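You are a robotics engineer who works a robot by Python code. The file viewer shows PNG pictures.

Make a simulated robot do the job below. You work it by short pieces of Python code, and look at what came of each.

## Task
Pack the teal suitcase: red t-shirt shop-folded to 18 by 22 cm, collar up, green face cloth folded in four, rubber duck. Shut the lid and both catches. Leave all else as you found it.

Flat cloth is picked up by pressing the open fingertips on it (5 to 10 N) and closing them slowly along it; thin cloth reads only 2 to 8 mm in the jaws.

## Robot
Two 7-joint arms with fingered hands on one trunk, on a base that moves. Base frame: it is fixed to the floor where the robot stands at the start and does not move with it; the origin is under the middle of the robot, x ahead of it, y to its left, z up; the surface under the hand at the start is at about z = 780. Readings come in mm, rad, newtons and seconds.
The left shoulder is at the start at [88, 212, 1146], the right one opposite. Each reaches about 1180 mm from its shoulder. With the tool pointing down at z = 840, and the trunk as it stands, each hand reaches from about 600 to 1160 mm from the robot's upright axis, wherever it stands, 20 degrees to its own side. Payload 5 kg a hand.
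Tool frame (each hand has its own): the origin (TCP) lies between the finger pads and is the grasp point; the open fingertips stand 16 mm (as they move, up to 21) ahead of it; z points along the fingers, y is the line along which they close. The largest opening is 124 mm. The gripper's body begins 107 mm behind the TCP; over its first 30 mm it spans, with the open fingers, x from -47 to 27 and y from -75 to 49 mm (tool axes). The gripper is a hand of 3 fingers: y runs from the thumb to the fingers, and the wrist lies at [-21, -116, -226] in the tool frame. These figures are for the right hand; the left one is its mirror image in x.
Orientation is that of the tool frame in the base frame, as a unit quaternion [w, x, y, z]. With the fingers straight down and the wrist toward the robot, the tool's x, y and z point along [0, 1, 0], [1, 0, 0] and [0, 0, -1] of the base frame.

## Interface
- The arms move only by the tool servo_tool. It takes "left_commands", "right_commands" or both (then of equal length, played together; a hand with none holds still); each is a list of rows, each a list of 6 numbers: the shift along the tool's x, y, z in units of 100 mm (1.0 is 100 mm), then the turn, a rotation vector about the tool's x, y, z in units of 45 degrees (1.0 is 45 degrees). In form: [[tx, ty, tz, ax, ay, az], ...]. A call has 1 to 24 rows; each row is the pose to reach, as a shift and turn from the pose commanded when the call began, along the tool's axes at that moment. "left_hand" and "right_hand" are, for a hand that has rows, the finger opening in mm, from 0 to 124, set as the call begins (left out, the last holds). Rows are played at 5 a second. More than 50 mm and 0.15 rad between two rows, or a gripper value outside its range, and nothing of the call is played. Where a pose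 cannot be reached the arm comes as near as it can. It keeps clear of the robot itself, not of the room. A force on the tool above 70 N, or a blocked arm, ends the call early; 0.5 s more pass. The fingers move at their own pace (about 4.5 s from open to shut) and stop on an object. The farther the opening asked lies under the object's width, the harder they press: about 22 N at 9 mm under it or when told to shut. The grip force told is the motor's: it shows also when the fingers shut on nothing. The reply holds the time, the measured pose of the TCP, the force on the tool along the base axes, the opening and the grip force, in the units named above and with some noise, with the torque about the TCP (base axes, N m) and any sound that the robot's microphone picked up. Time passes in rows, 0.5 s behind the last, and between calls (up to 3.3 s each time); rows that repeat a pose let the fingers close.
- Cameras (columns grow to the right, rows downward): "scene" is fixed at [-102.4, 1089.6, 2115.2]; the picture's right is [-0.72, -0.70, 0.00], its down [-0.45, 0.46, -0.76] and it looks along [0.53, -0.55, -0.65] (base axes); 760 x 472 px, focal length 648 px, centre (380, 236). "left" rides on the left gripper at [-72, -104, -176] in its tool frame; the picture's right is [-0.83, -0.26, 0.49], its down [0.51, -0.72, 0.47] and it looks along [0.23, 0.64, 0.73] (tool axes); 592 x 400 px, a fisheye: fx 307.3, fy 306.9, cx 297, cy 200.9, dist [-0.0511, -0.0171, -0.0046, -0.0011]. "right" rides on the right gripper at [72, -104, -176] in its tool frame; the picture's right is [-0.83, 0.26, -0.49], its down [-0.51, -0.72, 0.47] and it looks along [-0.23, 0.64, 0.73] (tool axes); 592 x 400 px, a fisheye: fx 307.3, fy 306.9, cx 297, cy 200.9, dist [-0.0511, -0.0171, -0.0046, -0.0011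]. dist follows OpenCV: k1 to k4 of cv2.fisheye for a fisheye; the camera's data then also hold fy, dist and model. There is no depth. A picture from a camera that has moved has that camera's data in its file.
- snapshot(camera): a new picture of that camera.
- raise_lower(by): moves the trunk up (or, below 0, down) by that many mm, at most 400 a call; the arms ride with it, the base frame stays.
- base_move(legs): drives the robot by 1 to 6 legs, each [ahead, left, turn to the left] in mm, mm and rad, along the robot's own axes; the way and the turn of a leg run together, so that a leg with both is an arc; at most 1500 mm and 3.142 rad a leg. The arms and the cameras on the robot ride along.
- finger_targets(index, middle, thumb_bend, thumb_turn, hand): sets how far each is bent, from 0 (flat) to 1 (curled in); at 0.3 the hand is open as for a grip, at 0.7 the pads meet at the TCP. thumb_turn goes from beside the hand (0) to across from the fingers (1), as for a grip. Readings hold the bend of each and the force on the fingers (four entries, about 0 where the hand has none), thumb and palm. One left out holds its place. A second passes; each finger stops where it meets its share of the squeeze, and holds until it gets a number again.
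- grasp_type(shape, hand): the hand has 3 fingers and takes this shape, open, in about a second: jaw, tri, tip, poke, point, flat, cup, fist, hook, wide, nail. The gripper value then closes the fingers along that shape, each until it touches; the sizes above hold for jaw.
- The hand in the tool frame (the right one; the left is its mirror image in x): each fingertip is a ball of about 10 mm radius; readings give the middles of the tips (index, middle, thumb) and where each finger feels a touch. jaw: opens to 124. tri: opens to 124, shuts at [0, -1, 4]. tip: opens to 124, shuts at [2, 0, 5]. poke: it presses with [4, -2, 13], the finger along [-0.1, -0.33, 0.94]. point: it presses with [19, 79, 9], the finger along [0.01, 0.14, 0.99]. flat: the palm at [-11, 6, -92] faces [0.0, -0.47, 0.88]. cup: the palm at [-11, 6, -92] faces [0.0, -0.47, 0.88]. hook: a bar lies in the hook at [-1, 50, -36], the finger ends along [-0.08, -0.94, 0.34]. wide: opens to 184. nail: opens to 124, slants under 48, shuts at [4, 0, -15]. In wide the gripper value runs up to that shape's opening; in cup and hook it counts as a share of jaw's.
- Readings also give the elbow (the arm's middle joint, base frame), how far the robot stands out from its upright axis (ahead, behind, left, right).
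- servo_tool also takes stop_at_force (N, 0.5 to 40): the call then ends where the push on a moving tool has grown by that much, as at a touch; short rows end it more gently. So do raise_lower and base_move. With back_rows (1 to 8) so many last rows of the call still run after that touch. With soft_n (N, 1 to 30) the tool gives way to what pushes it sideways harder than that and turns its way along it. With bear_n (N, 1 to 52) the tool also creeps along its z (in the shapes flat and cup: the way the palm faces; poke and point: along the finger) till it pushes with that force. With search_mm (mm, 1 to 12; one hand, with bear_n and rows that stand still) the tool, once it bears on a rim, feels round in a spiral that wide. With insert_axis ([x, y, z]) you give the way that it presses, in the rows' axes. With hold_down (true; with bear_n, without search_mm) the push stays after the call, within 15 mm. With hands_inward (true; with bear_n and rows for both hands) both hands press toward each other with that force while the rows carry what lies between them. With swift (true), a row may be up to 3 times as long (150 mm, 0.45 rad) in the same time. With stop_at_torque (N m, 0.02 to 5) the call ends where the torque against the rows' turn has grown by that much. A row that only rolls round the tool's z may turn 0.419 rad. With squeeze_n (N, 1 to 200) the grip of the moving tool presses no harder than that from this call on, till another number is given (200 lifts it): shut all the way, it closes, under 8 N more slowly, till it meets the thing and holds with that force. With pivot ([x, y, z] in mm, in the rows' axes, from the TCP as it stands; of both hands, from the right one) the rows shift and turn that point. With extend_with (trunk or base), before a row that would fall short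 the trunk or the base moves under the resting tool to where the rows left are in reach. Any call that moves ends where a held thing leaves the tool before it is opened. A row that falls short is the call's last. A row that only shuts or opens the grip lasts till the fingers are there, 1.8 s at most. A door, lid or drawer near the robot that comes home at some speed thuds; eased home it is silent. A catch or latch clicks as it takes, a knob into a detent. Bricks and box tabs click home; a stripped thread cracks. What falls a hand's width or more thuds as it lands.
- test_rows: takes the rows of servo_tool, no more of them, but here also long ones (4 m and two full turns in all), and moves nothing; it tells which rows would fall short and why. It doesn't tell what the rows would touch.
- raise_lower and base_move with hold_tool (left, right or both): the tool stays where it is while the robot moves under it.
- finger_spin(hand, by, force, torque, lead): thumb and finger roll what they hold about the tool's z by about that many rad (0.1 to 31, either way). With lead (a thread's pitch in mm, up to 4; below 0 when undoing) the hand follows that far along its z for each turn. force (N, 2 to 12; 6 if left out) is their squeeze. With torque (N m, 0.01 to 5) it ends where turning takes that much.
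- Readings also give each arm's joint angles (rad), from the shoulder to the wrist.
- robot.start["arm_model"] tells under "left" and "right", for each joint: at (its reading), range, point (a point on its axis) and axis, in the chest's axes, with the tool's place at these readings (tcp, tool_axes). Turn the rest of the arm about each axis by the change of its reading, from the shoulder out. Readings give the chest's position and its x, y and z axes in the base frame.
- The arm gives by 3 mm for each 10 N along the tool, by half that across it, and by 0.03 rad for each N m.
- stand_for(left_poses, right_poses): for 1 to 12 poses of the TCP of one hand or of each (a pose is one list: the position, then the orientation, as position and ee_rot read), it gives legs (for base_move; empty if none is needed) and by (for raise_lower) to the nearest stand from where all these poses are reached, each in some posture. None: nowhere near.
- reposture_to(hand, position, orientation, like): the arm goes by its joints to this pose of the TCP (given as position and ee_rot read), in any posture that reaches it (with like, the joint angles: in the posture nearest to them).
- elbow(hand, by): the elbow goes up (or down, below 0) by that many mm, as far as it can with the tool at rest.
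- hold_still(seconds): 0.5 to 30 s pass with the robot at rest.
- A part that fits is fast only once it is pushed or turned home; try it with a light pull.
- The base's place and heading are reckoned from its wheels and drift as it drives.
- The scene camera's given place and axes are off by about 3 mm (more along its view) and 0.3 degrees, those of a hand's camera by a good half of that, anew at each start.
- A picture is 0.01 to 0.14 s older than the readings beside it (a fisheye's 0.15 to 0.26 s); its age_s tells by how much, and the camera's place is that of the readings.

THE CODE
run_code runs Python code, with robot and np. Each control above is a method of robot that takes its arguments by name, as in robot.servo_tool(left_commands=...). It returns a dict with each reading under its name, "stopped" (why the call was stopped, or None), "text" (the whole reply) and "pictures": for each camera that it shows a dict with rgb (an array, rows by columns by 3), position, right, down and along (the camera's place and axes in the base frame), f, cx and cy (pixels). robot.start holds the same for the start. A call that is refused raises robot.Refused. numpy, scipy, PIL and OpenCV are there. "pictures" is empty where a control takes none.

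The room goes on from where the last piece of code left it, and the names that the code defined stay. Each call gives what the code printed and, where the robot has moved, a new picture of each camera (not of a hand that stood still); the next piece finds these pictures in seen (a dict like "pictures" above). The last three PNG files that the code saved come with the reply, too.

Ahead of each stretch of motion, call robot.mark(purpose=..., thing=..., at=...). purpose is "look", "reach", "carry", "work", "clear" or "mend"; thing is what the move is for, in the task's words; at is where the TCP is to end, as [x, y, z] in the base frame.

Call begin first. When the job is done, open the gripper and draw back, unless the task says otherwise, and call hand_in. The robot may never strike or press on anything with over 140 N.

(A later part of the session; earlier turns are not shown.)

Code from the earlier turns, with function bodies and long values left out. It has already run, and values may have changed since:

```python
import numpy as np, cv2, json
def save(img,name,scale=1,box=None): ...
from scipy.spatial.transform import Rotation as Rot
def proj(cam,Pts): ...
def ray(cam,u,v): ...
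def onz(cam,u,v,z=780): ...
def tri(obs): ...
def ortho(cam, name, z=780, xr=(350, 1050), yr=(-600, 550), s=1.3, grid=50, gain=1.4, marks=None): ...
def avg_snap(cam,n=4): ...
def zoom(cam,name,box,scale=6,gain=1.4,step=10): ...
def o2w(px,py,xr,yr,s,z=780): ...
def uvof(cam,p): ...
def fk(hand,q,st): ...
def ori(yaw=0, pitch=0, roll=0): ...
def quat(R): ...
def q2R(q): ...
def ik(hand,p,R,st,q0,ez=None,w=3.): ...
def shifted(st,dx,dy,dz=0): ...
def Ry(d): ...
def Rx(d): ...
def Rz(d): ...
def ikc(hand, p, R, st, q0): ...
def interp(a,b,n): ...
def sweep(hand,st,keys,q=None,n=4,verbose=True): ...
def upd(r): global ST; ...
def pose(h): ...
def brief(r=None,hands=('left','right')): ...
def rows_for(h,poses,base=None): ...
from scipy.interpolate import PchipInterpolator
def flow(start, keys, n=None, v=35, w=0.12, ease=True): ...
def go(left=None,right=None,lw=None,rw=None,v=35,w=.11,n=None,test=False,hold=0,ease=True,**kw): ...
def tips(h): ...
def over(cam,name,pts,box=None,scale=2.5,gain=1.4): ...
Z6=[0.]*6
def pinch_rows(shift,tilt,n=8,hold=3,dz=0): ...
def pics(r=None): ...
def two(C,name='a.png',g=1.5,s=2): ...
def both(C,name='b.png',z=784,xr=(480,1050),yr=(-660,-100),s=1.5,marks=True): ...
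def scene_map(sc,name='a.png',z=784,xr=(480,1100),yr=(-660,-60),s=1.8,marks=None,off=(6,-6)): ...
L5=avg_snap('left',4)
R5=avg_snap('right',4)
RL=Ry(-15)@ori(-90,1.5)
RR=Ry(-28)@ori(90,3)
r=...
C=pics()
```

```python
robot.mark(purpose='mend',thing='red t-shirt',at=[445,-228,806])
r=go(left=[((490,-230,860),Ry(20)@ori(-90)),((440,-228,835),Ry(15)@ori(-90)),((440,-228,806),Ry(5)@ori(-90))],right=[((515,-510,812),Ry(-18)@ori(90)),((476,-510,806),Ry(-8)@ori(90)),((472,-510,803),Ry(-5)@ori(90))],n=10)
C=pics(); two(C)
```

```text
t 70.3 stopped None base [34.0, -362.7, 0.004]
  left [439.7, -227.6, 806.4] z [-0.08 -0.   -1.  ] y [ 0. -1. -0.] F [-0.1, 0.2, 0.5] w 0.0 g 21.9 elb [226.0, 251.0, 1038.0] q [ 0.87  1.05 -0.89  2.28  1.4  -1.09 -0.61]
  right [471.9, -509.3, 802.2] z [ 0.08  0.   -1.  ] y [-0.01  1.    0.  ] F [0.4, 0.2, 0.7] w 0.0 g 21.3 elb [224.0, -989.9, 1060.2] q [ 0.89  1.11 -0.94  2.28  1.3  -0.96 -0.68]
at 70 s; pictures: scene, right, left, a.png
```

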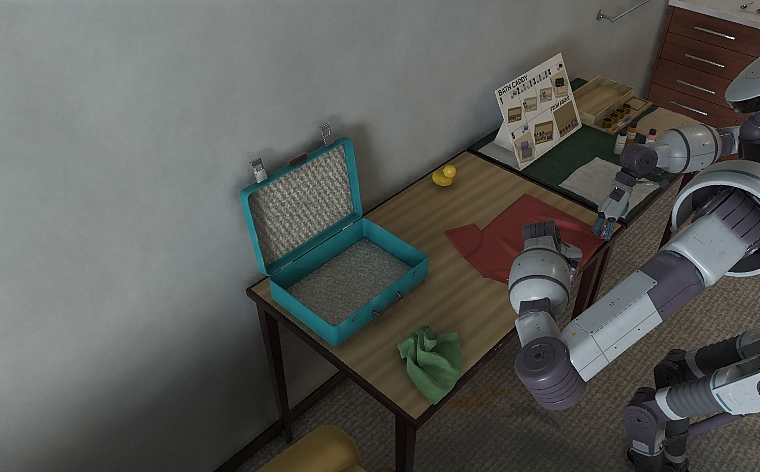

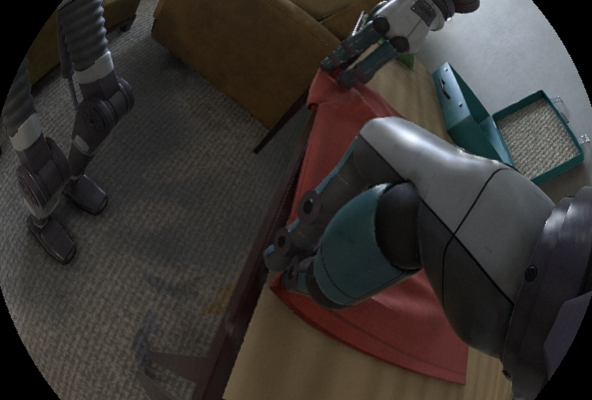

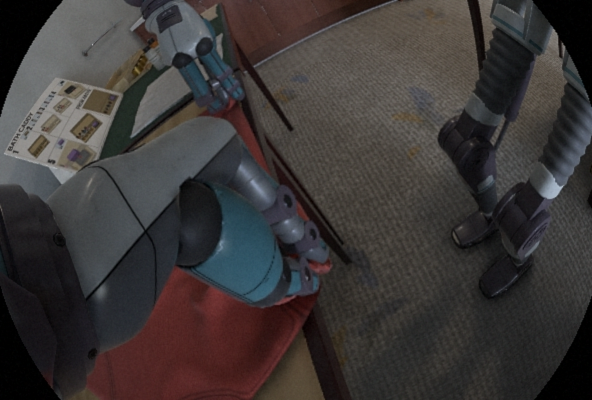

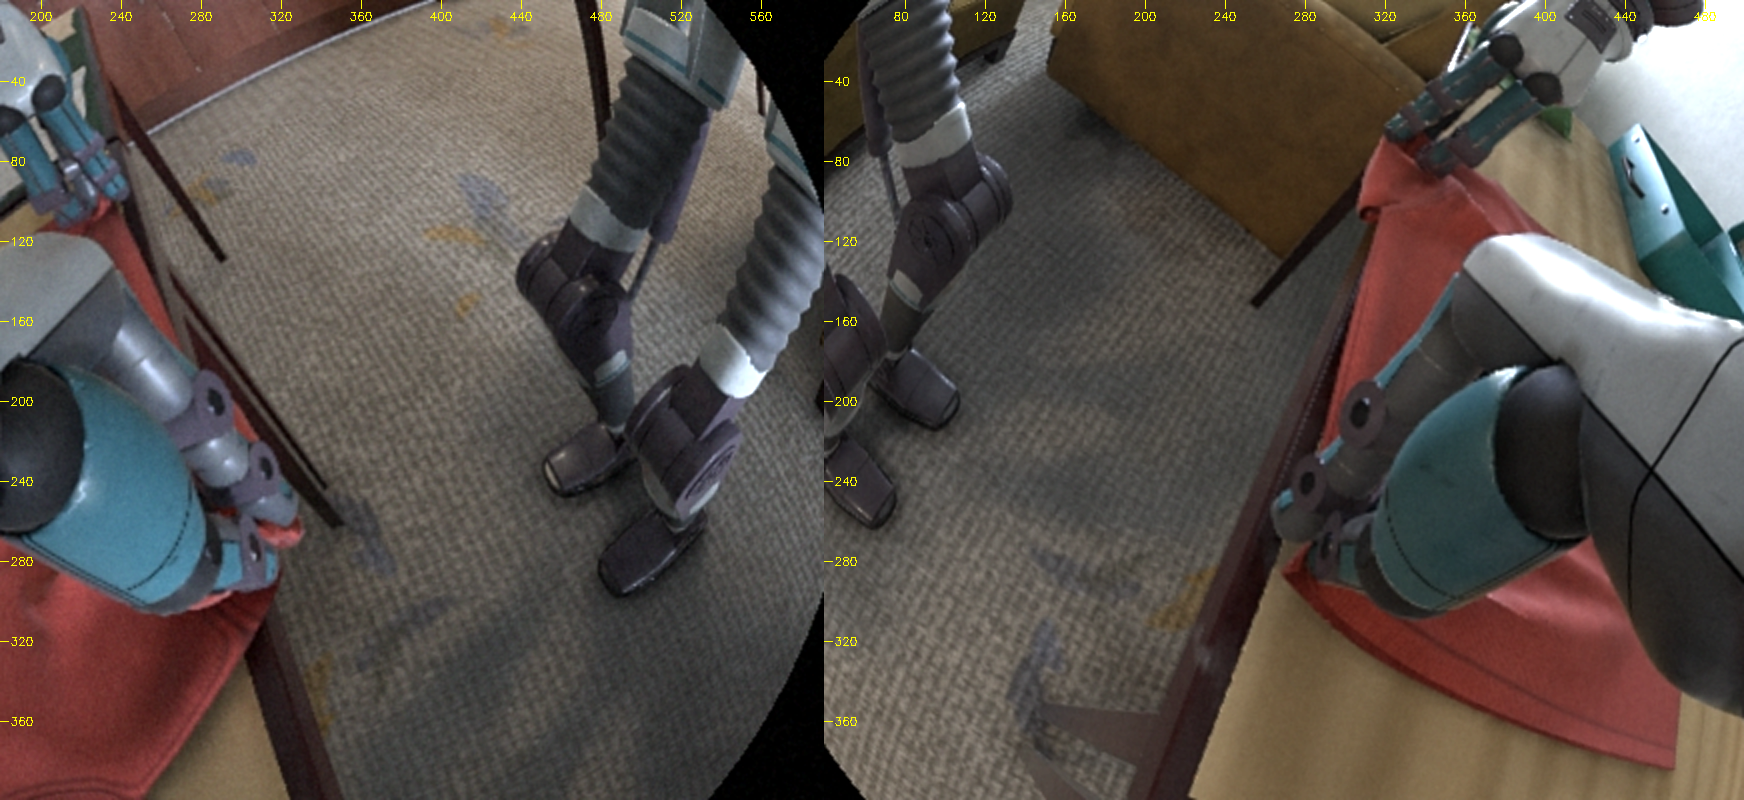

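```python
robot.mark(purpose='clear',thing='red t-shirt',at=[700,-200,920])
r=go(left=[((440,-226,803),ori(-90))],right=[((472,-512,799),ori(90,2)),((472,-532,799),ori(90,2))],lw=55,rw=45,n=9,ease=False)
robot.mark(purpose='reach',thing='red t-shirt',at=[740,-200,920])
r=go(left=[((445,-224,850),ori(-90)),((560,-210,910),ori(-78)),((740,-200,930),ori(-60))],right=[((476,-532,845),ori(90)),((580,-535,900),ori(78)),((730,-535,915),ori(60))],n=14)
C=pics(); two(C); both(C,xr=(400,970)); scene_map(avg_snap('scene',3),'c.png',xr=(380,1000));
```

```text
t 72.6 stopped None base [34.0, -362.7, 0.004]
  left [440.0, -225.9, 802.5] z [-0.01  0.   -1.  ] y [-0. -1.  0.] F [0.2, 0.0, -0.4] w 54.5 g 0.0 elb [214.9, 257.0, 1043.0] q [ 0.84  1.08 -0.89  2.31  1.32 -1.04 -0.63]
  right [472.0, -533.0, 799.5] z [ 0.01  0.04 -1.  ] y [0.   1.   0.04] F [0.0, 0.3, 1.0] w 44.8 g 0.2 elb [215.0, -998.9, 1074.1] q [ 0.88  1.15 -0.91  2.23  1.46 -0.95 -0.77]
t 75.8 stopped None base [34.0, -362.6, 0.004]
  left [739.7, -200.6, 930.7] z [ 0.  0. -1.] y [ 0.5  -0.87  0.  ] F [0.2, 0.1, -0.4] w 54.5 g 0.0 elb [365.9, 179.2, 1044.9] q [ 1.25  0.81 -0.78  1.84  1.31 -1.24 -0.3 ]
  right [731.0, -535.0, 914.3] z [-0. -0. -1.] y [ 0.5   0.86 -0.  ] F [-0.2, 0.1, -0.5] w 44.8 g 0.0 elb [355.0, -924.1, 1059.9] q [ 1.26  0.87 -0.85  1.85  1.34 -1.17 -0.3 ]
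at 76 s; pictures: scene, right, left, a.png, b.png, c.png
```

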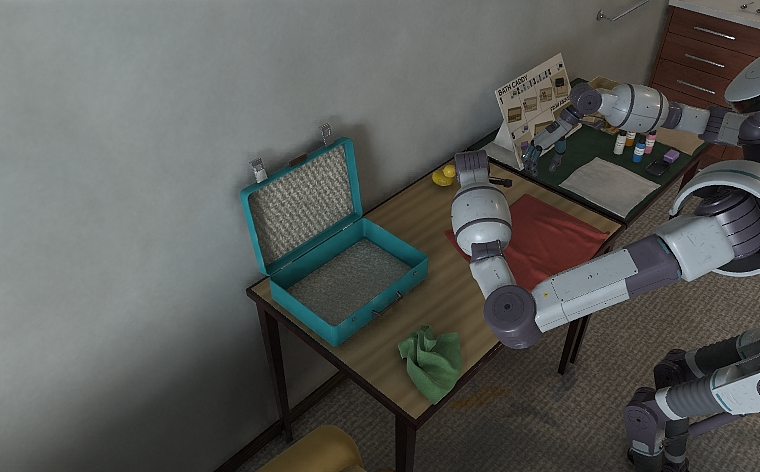

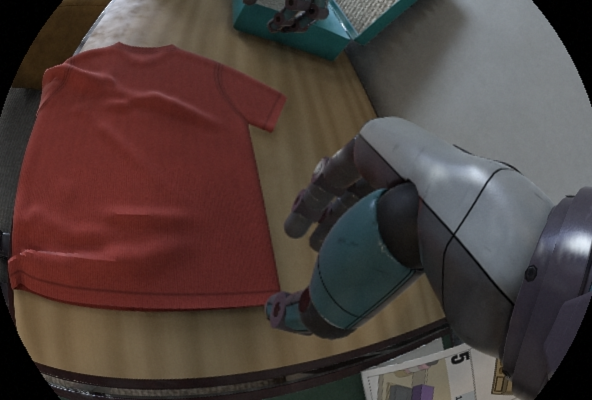

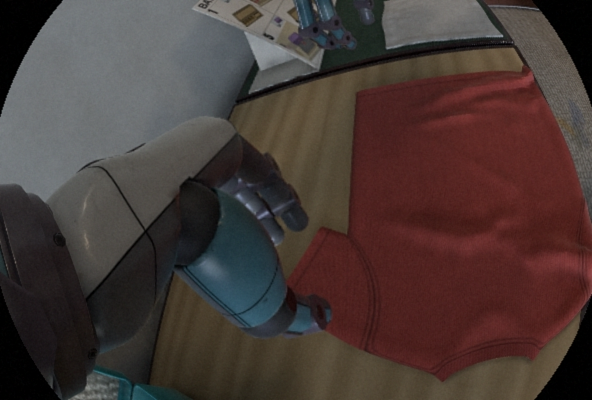

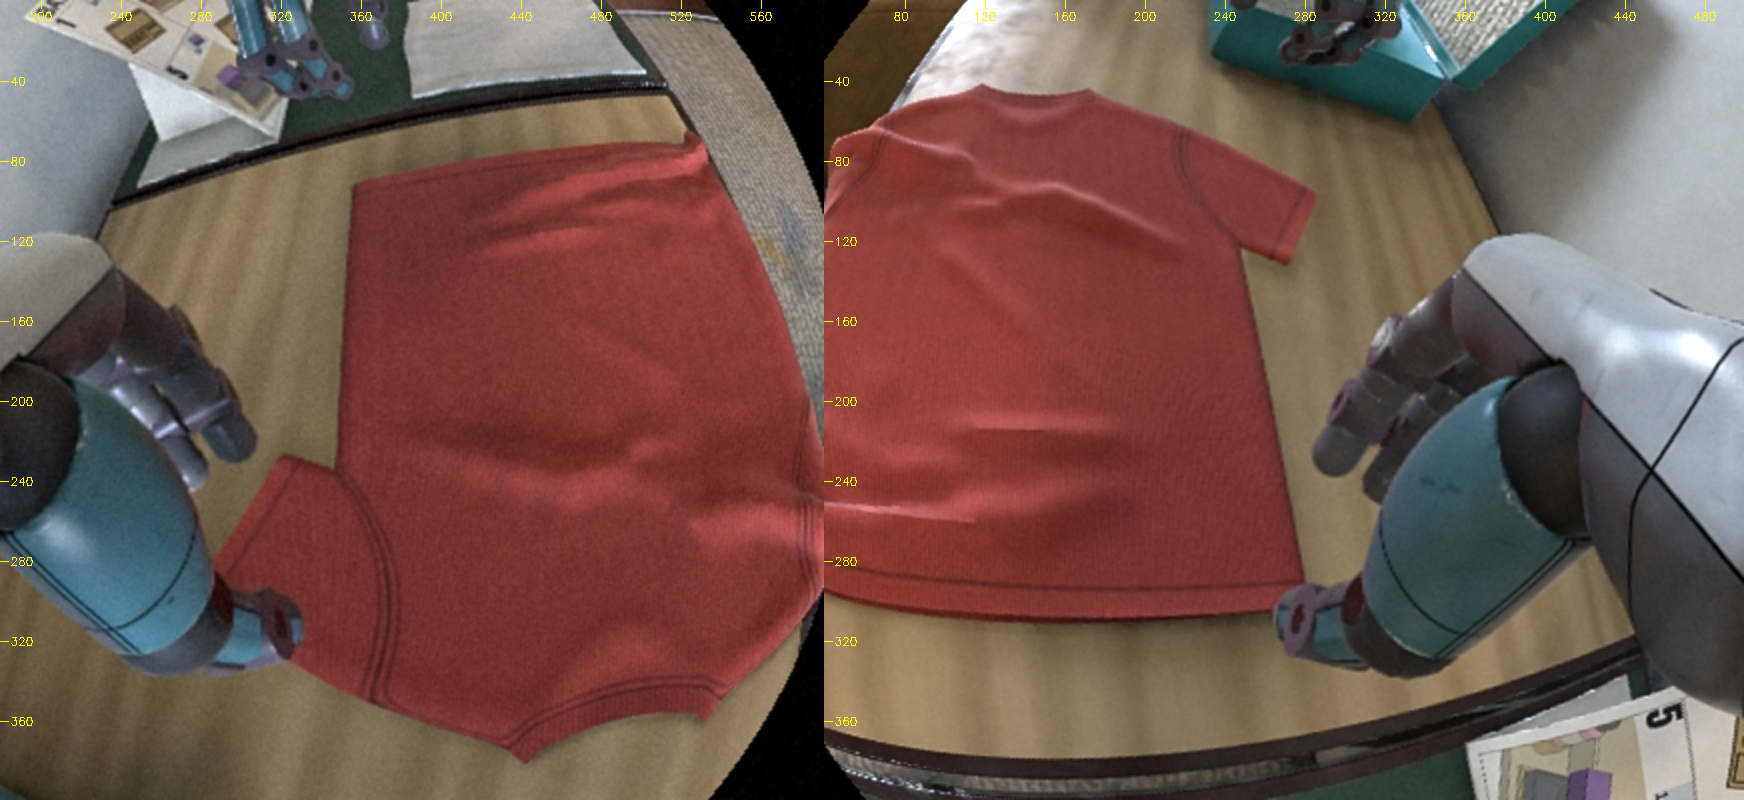

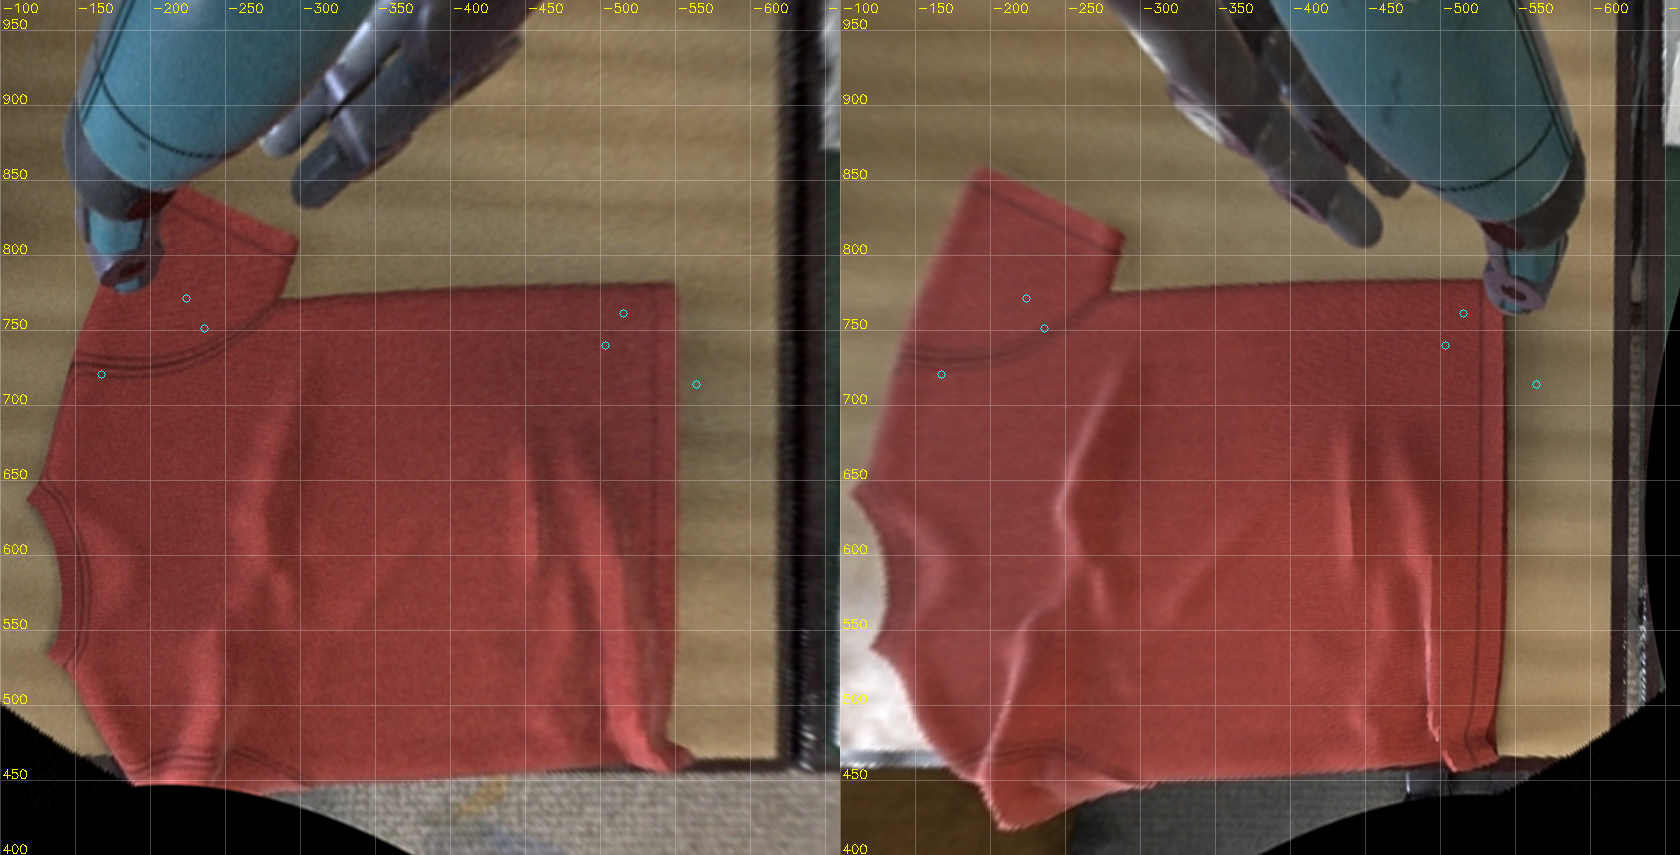

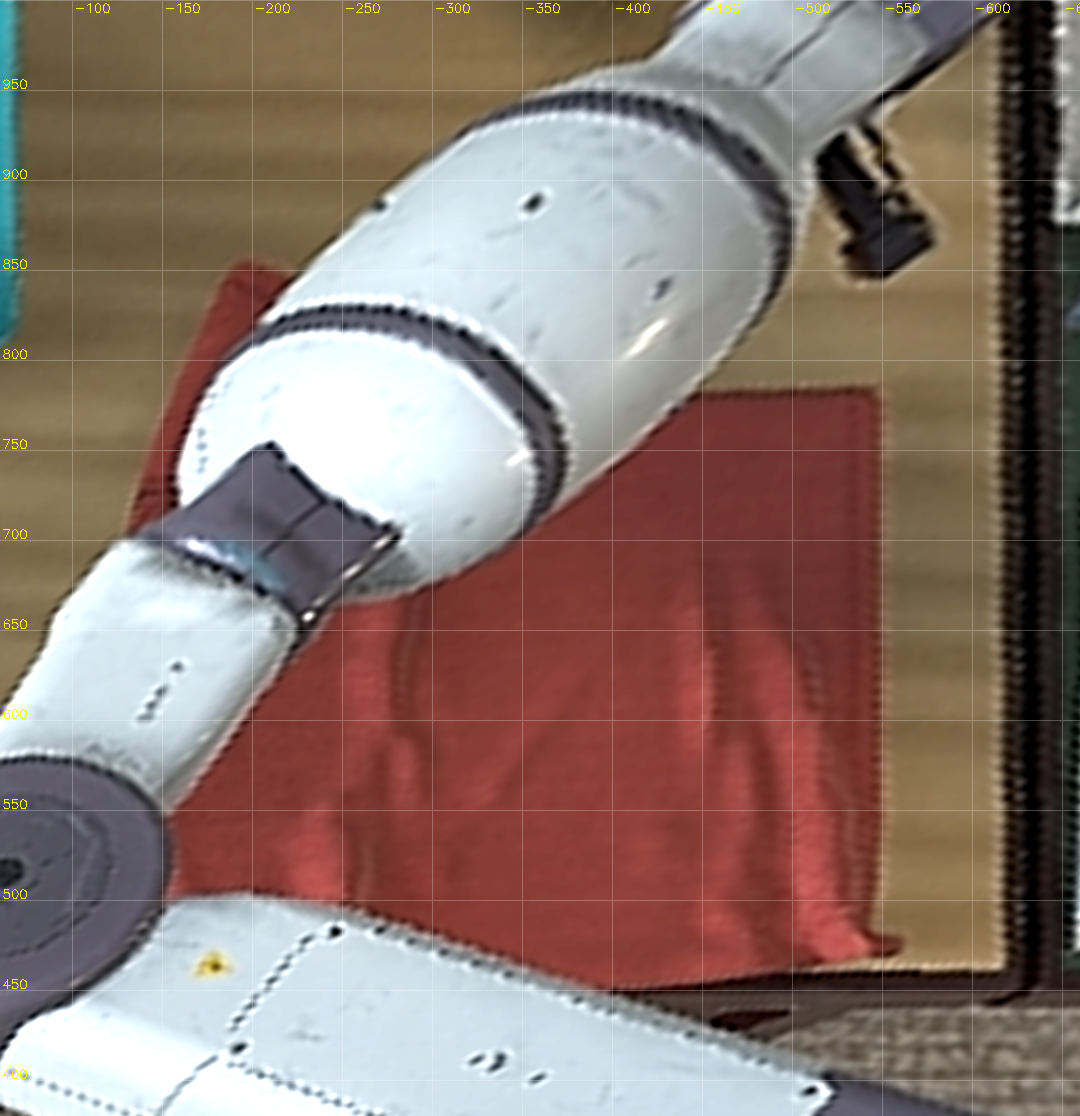

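```python
robot.mark(purpose='reach',thing='red t-shirt',at=[816,-243,812])
RL=ori(-106,1.5); RR=Ry(10)@ori(94,4)
go(left=[((805,-238,870),ori(-98)),((816,-243,814),RL)],right=[((762,-508,865),Ry(8)@ori(88)),((763,-503,814),RR)],test=True)
r=go(left=[((805,-238,870),ori(-98)),((816,-243,814),RL)],right=[((762,-508,865),Ry(8)@ori(88)),((763,-503,814),RR)],lw=46,rw=40,n=11)
C=pics(); both(C,xr=(560,920),yr=(-600,-130),s=2); print(tips('left'),tips('right'))
```

```text
10 every row is in reach
left fingertips at the last pose, as now bent (base frame): [[799.0, -276.0, 811.0], [822.0, -283.0, 811.0], [827.0, -206.0, 810.0]]
right fingertips at the last pose, as now bent (base frame): [[750.0, -471.0, 813.0], [775.0, -470.0, 809.0], [763.0, -537.0, 807.0]]
t 78.5 stopped None base [34.1, -362.7, 0.004]
  left [816.3, -243.2, 815.6] z [-0.01 -0.03 -1.  ] y [-0.27 -0.96  0.03] F [-0.3, -0.2, -0.4] w 46.5 g 0.1 elb [465.0, 46.9, 1031.0] q [ 1.39  0.48 -0.91  1.17  1.6  -1.5  -1.37]
  right [762.0, -503.1, 813.7] z [-0.18  0.07 -0.98] y [-0.06  0.99  0.09] F [0.1, 0.3, 0.0] w 40.3 g 0.1 elb [429.1, -820.0, 1021.0] q [ 1.31  0.6  -0.91  1.31  1.71 -1.45 -1.1 ]
[[ 798.79 -271.52  811.14]
 [ 821.87 -278.8   811.35]
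 [ 825.32 -211.45  811.53]] [[ 751.58 -474.38  812.68]
 [ 774.89 -472.1   809.55]
 [ 763.13 -533.34  807.15]]
at 78 s; pictures: scene, right, left, b.png
```

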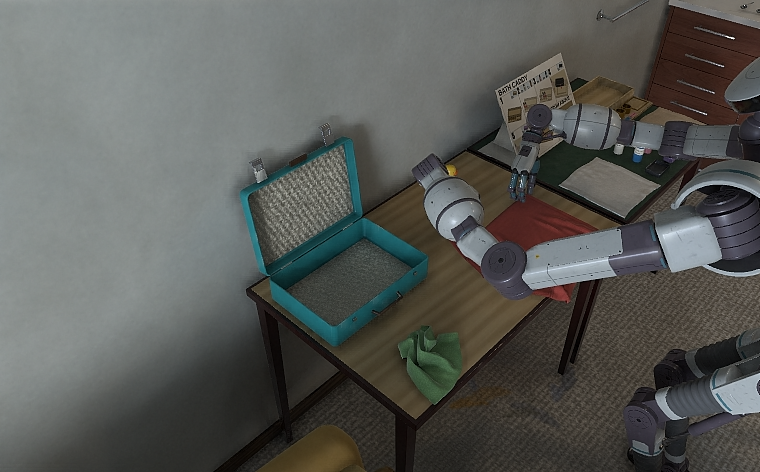

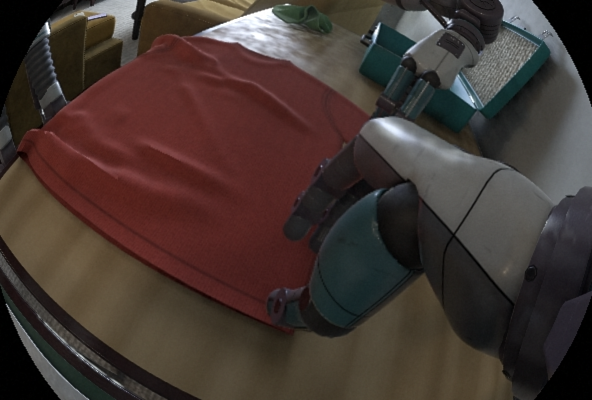

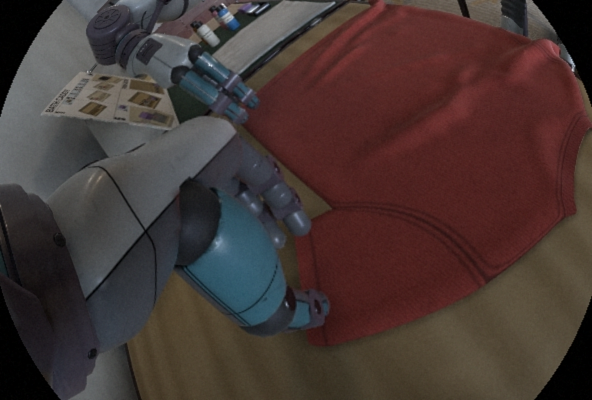

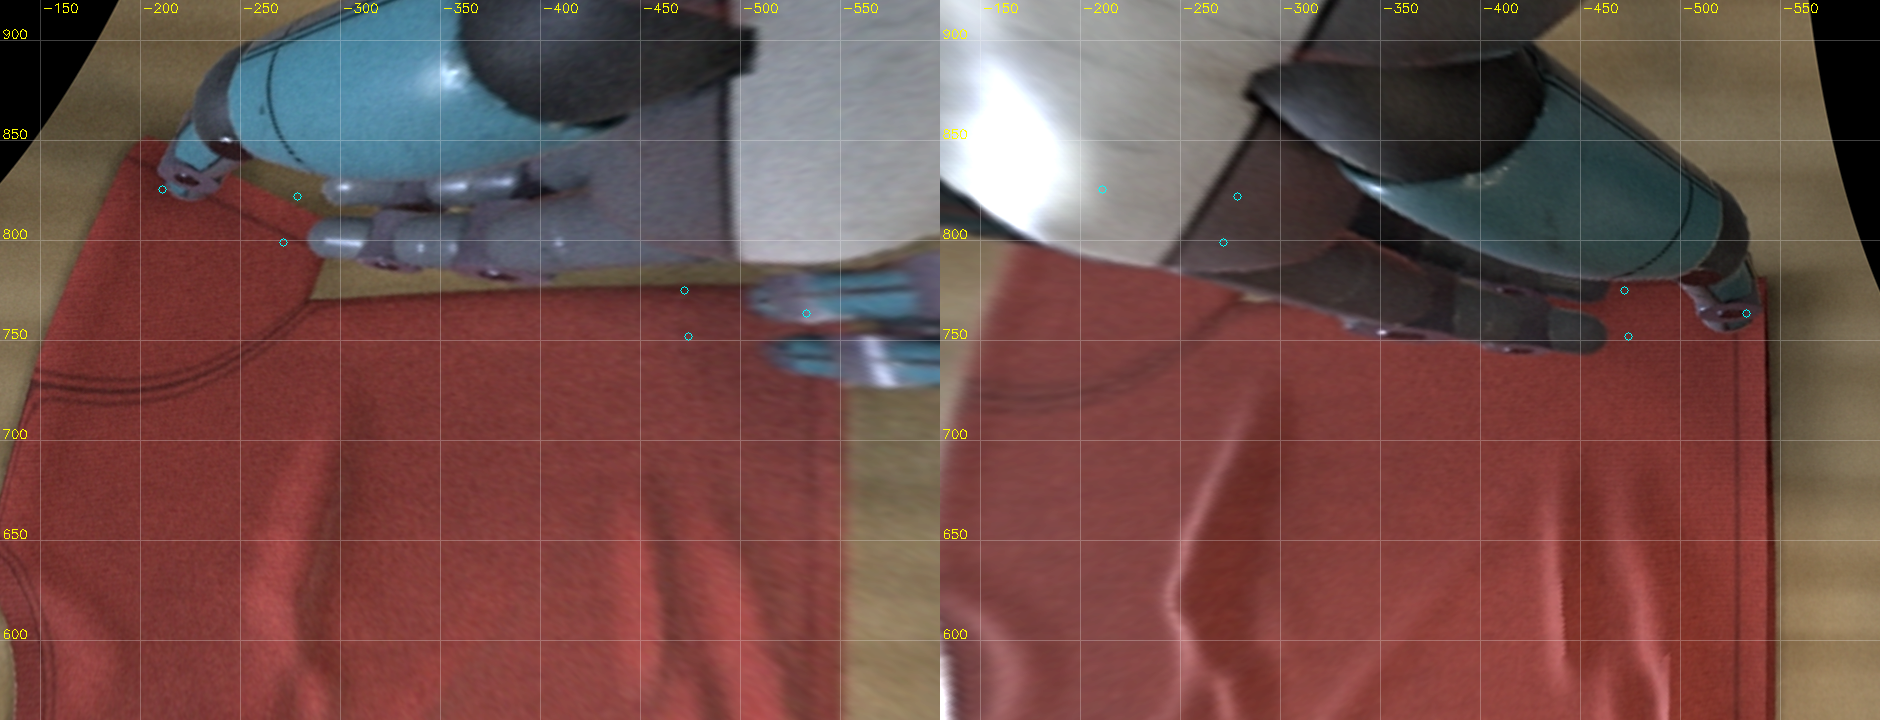

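```python
robot.mark(purpose='work',thing='red t-shirt',at=[930,-238,812])
RL=ori(-111,1.5); RR=Ry(10)@ori(94,2.8)
r=go(left=[((807,-240,804),RL)],right=[((761,-503,805),RR)],n=3)
r=upd(robot.servo_tool(left_commands=[Z6]*5,right_commands=[Z6]*5,bear_n=8)); brief(r)
r=upd(robot.servo_tool(left_commands=pinch_rows(0,0,8,2),right_commands=pinch_rows(17,2,7,3),left_hand=0,right_hand=0,bear_n=8)); brief(r); print(r['left_fingertips'],r['right_fingertips'])
C0=pics(); two(C0,'c.png')
r=go(left=[((825,-239,810),Ry(-4)@ori(-110)),((930,-236,812),Ry(-18)@ori(-106))],right=[((775,-487,808),Ry(6)@ori(93)),((862,-490,806),ori(92))],n=9)
print(r['left_fingertips'],r['right_fingertips'])
C=pics(); two(C); both(C,xr=(430,1020))
```

```text
t 79.5 stopped None base [34.0, -362.7, 0.004]
  left [807.0, -239.9, 803.3] z [-0.01 -0.03 -1.  ] y [-0.36 -0.93  0.03] F [0.1, 0.2, -0.5] w 46.5 g 0.1 elb [465.2, 44.0, 1027.8] q [ 1.38  0.48 -0.92  1.16  1.61 -1.53 -1.46]
  right [761.3, -503.3, 804.9] z [-0.18  0.05 -0.98] y [-0.06  1.    0.06] F [0.1, 0.2, 0.2] w 40.3 g 0.0 elb [429.0, -819.1, 1020.0] q [ 1.31  0.6  -0.92  1.31  1.68 -1.44 -1.1 ]
t 80.8 stopped None base [34.0, -362.7, 0.004]
  left [806.5, -239.7, 795.3] z [ 0.   -0.02 -1.  ] y [-0.36 -0.93  0.02] F [0.0, 0.4, 9.1] w 46.5 g 0.1 elb [464.1, 42.0, 1025.0] q [ 1.38  0.47 -0.93  1.15  1.6  -1.52 -1.47]
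  right [759.8, -503.2, 800.4] z [-0.17  0.04 -0.98] y [-0.06  1.    0.05] F [1.5, -0.7, 7.2] w 41.0 g 0.0 elb [429.0, -818.0, 1017.9] q [ 1.31  0.6  -0.92  1.31  1.67 -1.44 -1.1 ]
t 83.3 stopped None base [34.0, -362.7, 0.004]
  left [806.6, -240.0, 796.1] z [-0.   -0.03 -1.  ] y [-0.36 -0.93  0.03] F [0.6, -1.5, 6.1] w 0.0 g 21.7 elb [464.1, 42.0, 1025.0] q [ 1.38  0.47 -0.92  1.14  1.61 -1.53 -1.47]
  right [758.2, -484.8, 800.7] z [-0.18  0.08 -0.98] y [-0.05  0.99  0.09] F [-0.6, 0.8, 7.3] w 0.0 g 21.8 elb [428.0, -812.0, 1011.2] q [ 1.3   0.58 -0.91  1.31  1.69 -1.42 -1.09]
[[-10.5, 6.6, 6.6], [16.0, 2.3, 4.3], [0.8, -11.2, 4.1]] [[6.8, 3.2, 4.7], [-14.8, 1.5, 3.5], [-0.3, -12.9, 3.7]]
t 86.8 stopped None base [34.0, -362.7, 0.004]
  left [930.4, -236.0, 808.3] z [ 0.31  0.01 -0.95] y [-0.26 -0.96 -0.09] F [-0.6, -1.6, -0.7] w 0.0 g 22.6 elb [492.1, 9.9, 1046.9] q [ 1.45  0.4  -0.9   0.98  1.46 -1.3  -1.62]
  right [862.4, -490.6, 801.1] z [-0.    0.01 -1.  ] y [-0.03  1.    0.01] F [0.0, 1.7, 1.0] w 0.0 g 21.6 elb [473.9, -763.0, 1034.9] q [ 1.4   0.46 -0.92  1.08  1.55 -1.36 -1.23]
[[-10.2, 3.7, 5.2], [14.1, 3.8, 5.3], [1.9, -10.1, 2.9]] [[6.8, 3.2, 4.7], [-17.0, 1.2, 3.8], [-1.0, -12.3, 3.2]]
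at 87 s; pictures: scene, right, left, c.png, a.png, b.png
```

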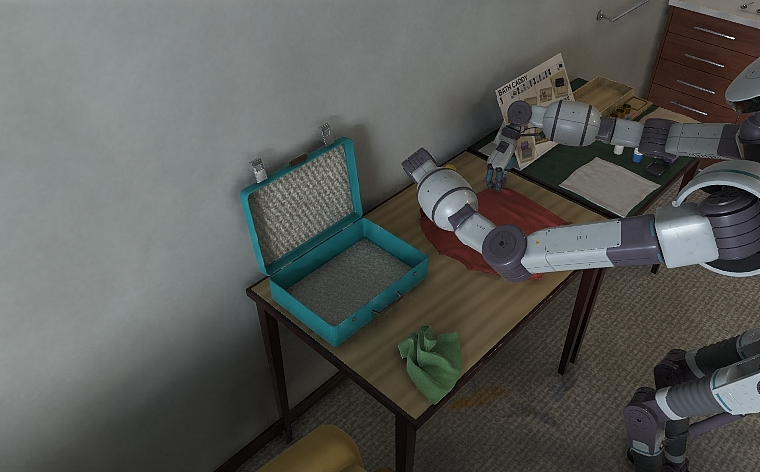

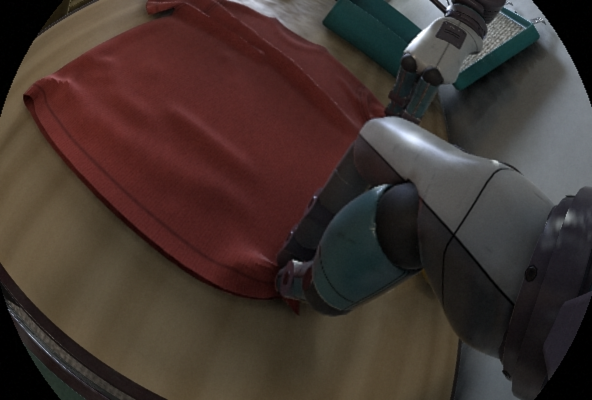

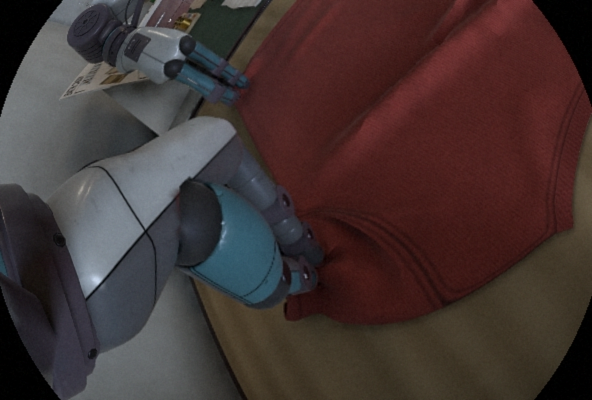

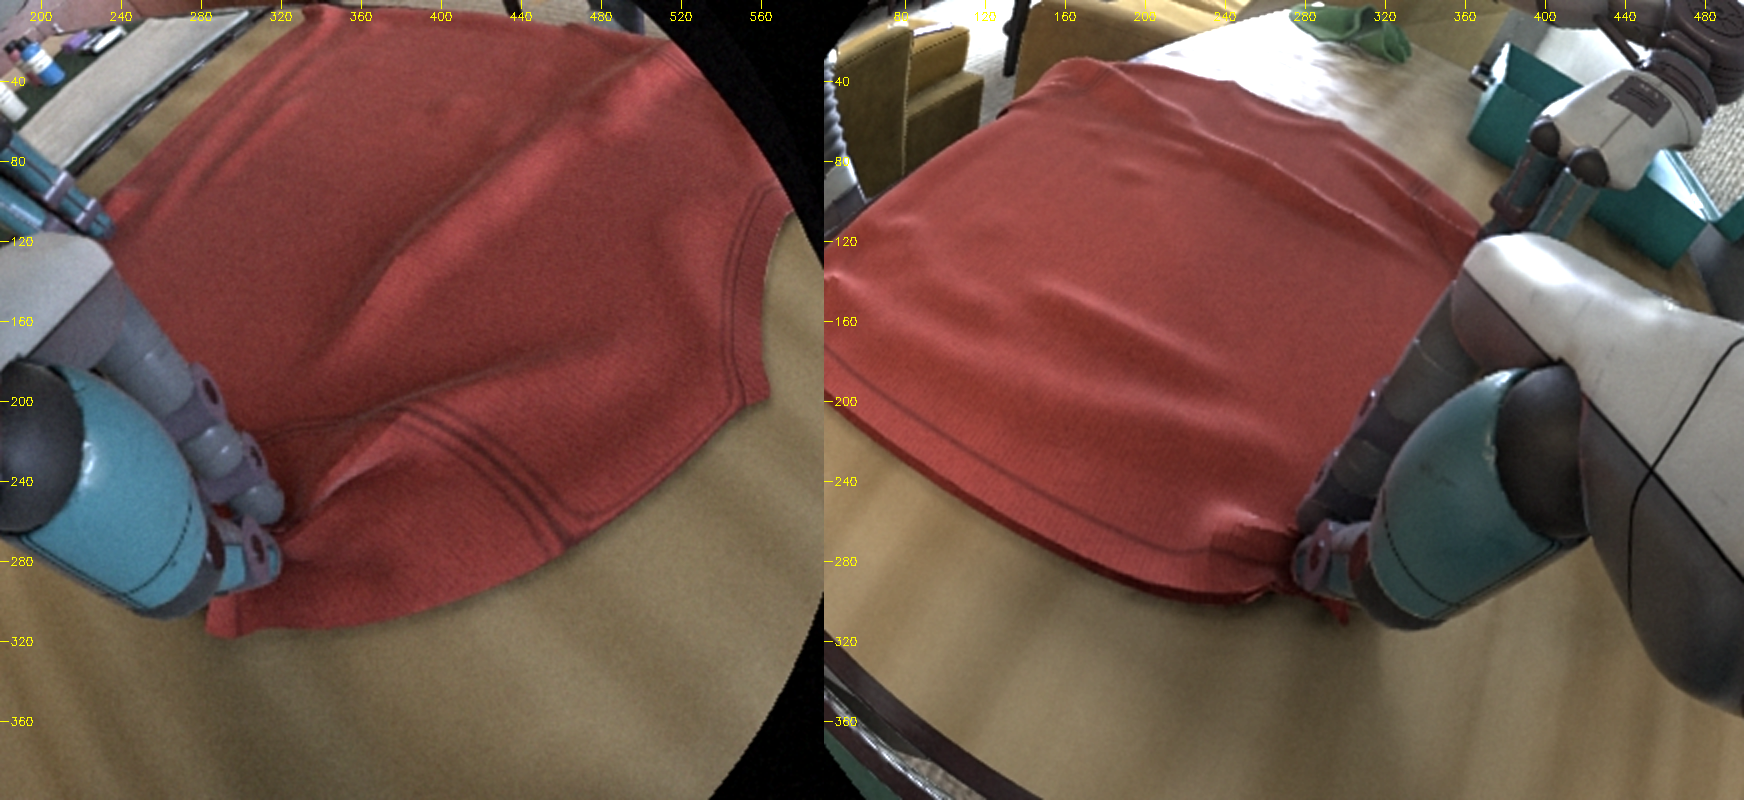

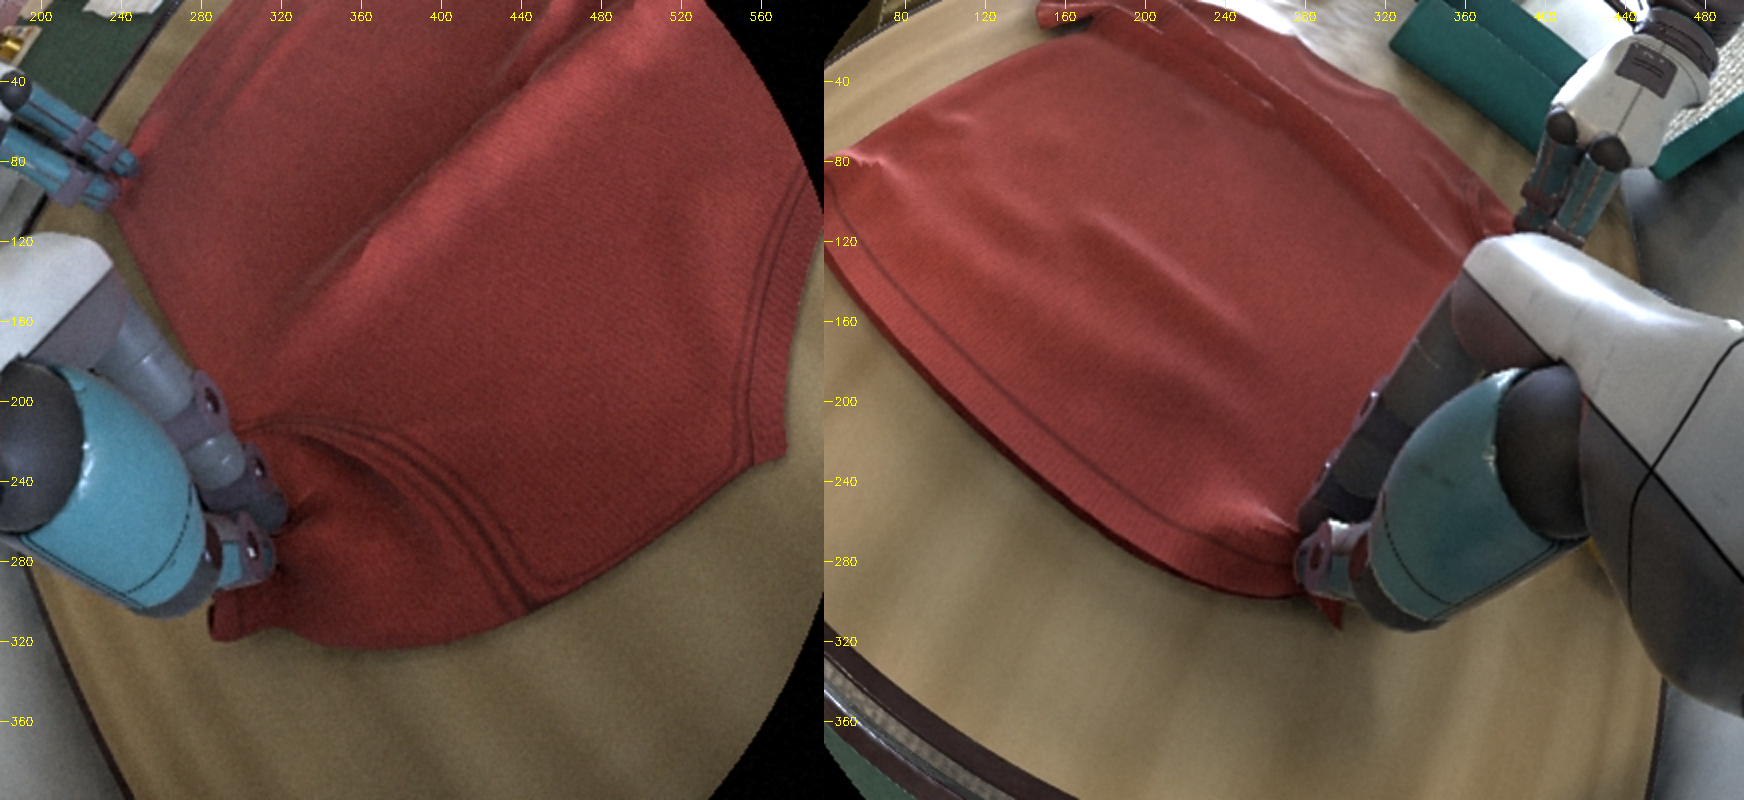

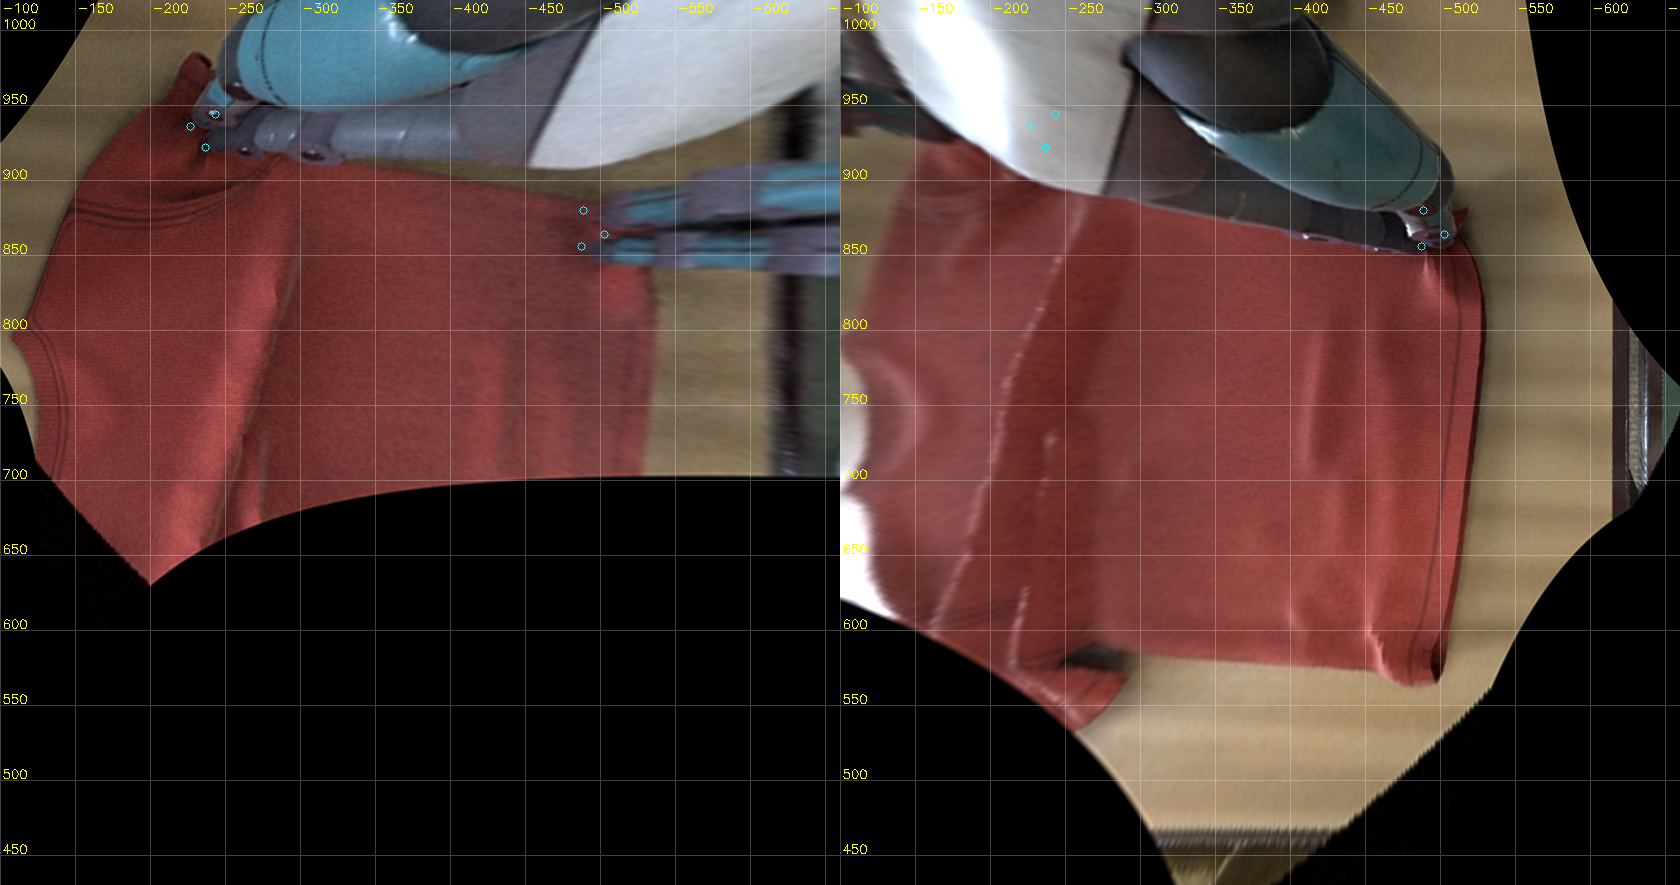

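```python
robot.mark(purpose='work',thing='red t-shirt',at=[782,-238,820])
KL=[((932,-237,815),Ry(-20)@ori(-106)),((906,-238,855),Ry(-30)@ori(-104)),((848,-239,877),Ry(-44)@ori(-102)),((803,-239,853),Ry(-54)@ori(-100)),((784,-239,822),Ry(-58)@ori(-100))]
KR=[((877,-490,808),Ry(-6)@ori(92)),((864,-490,829),Ry(-24)@ori(91)),((833,-490,839),Ry(-42)@ori(90)),((811,-490,830),Ry(-54)@ori(90)),((803,-490,817),Ry(-60)@ori(90))]
def sync(KL,KR,per):
    # both hands pass their keys together; per = rows per leg
    out={}
    for h,K in(('left',KL),('right',KR)):
        if K is None: continue
        ks=[pose(h)]+[(np.array(k[0],float),k[1]) for k in K]
        T=np.concatenate([[0],np.cumsum(per)]); f=PchipInterpolator(T,np.array([k[0] for k in ks]),axis=0)
        from scipy.spatial.transform import Slerp
        sl=Slerp(T,Rot.from_matrix(np.array([k[1] for k in ks])))
        out[h]=[(f(t),sl(t).as_matrix()) for t in range(1,int(T[-1])+1)]
    return out
def play(PS,lw=None,rw=None,test=False,**kw):
    N=len(list(PS.values())[0])
    if test:
        idx=np.unique(np.linspace(0,N-1,min(N,24)).round().astype(int))
        t=robot.test_rows(**{h+'_commands':rows_for(h,[PS[h][i] for i in idx]) for h in PS})['text']; print(N,t); return t
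    nc=int(np.ceil(N/24)); cuts=np.linspace(0,N,nc+1).round().astype(int); base={h:None for h in PS}
    for a,b in zip(cuts[:-1],cuts[1:]):
        args={h+'_commands':rows_for(h,PS[h][a:b],base[h]) for h in PS}
        if a==0:
            if lw is not None: args['left_hand']=lw
            if rw is not None: args['right_hand']=rw
        r=upd(robot.servo_tool(**args,**kw)); base={h:PS[h][b-1] for h in PS}
        if r['stopped']: break
    brief(r,tuple(PS)); return r
PS=sync(KL,KR,[2,3,3,3,3])
t=play(PS,test=True)
if t.startswith('every row'):
    r=play(PS); print(r['left_fingertips'],r['right_fingertips'])
    C=pics(); two(C); both(C,xr=(500,1000)); scene_map(avg_snap('scene',3),'c.png',xr=(430,1000));
```

```text
14 every row is in reach
left fingertips at the last pose, as now bent (base frame): [[783.0, -241.0, 809.0], [796.0, -244.0, 830.0], [789.0, -229.0, 822.0]]
right fingertips at the last pose, as now bent (base frame): [[804.0, -487.0, 809.0], [815.0, -489.0, 830.0], [807.0, -502.0, 816.0]]
t 90.2 stopped None base [34.0, -362.7, 0.004]
  left [784.1, -238.6, 821.8] z [ 0.85  0.   -0.53] y [-0.09 -0.99 -0.15] F [0.7, 0.6, 0.1] w 0.0 g 22.0 elb [285.1, 169.1, 962.9] q [ 0.92  0.78 -0.82  1.9   0.83 -0.61 -1.27]
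  right [802.6, -489.6, 816.7] z [ 0.87  0.   -0.5 ] y [-0.  1. -0.] F [-0.6, 0.2, -0.3] w 0.0 g 22.2 elb [280.0, -893.1, 956.9] q [ 0.9   0.78 -0.81  1.85  0.75 -0.45 -1.13]
[[-6.6, 1.1, 3.6], [14.1, 3.8, 5.3], [3.4, -9.4, 2.8]] [[6.8, 3.2, 4.7], [-15.6, 2.0, 4.3], [-1.2, -12.0, 2.3]]
at 90 s; pictures: scene, right, left, a.png, b.png, c.png
```

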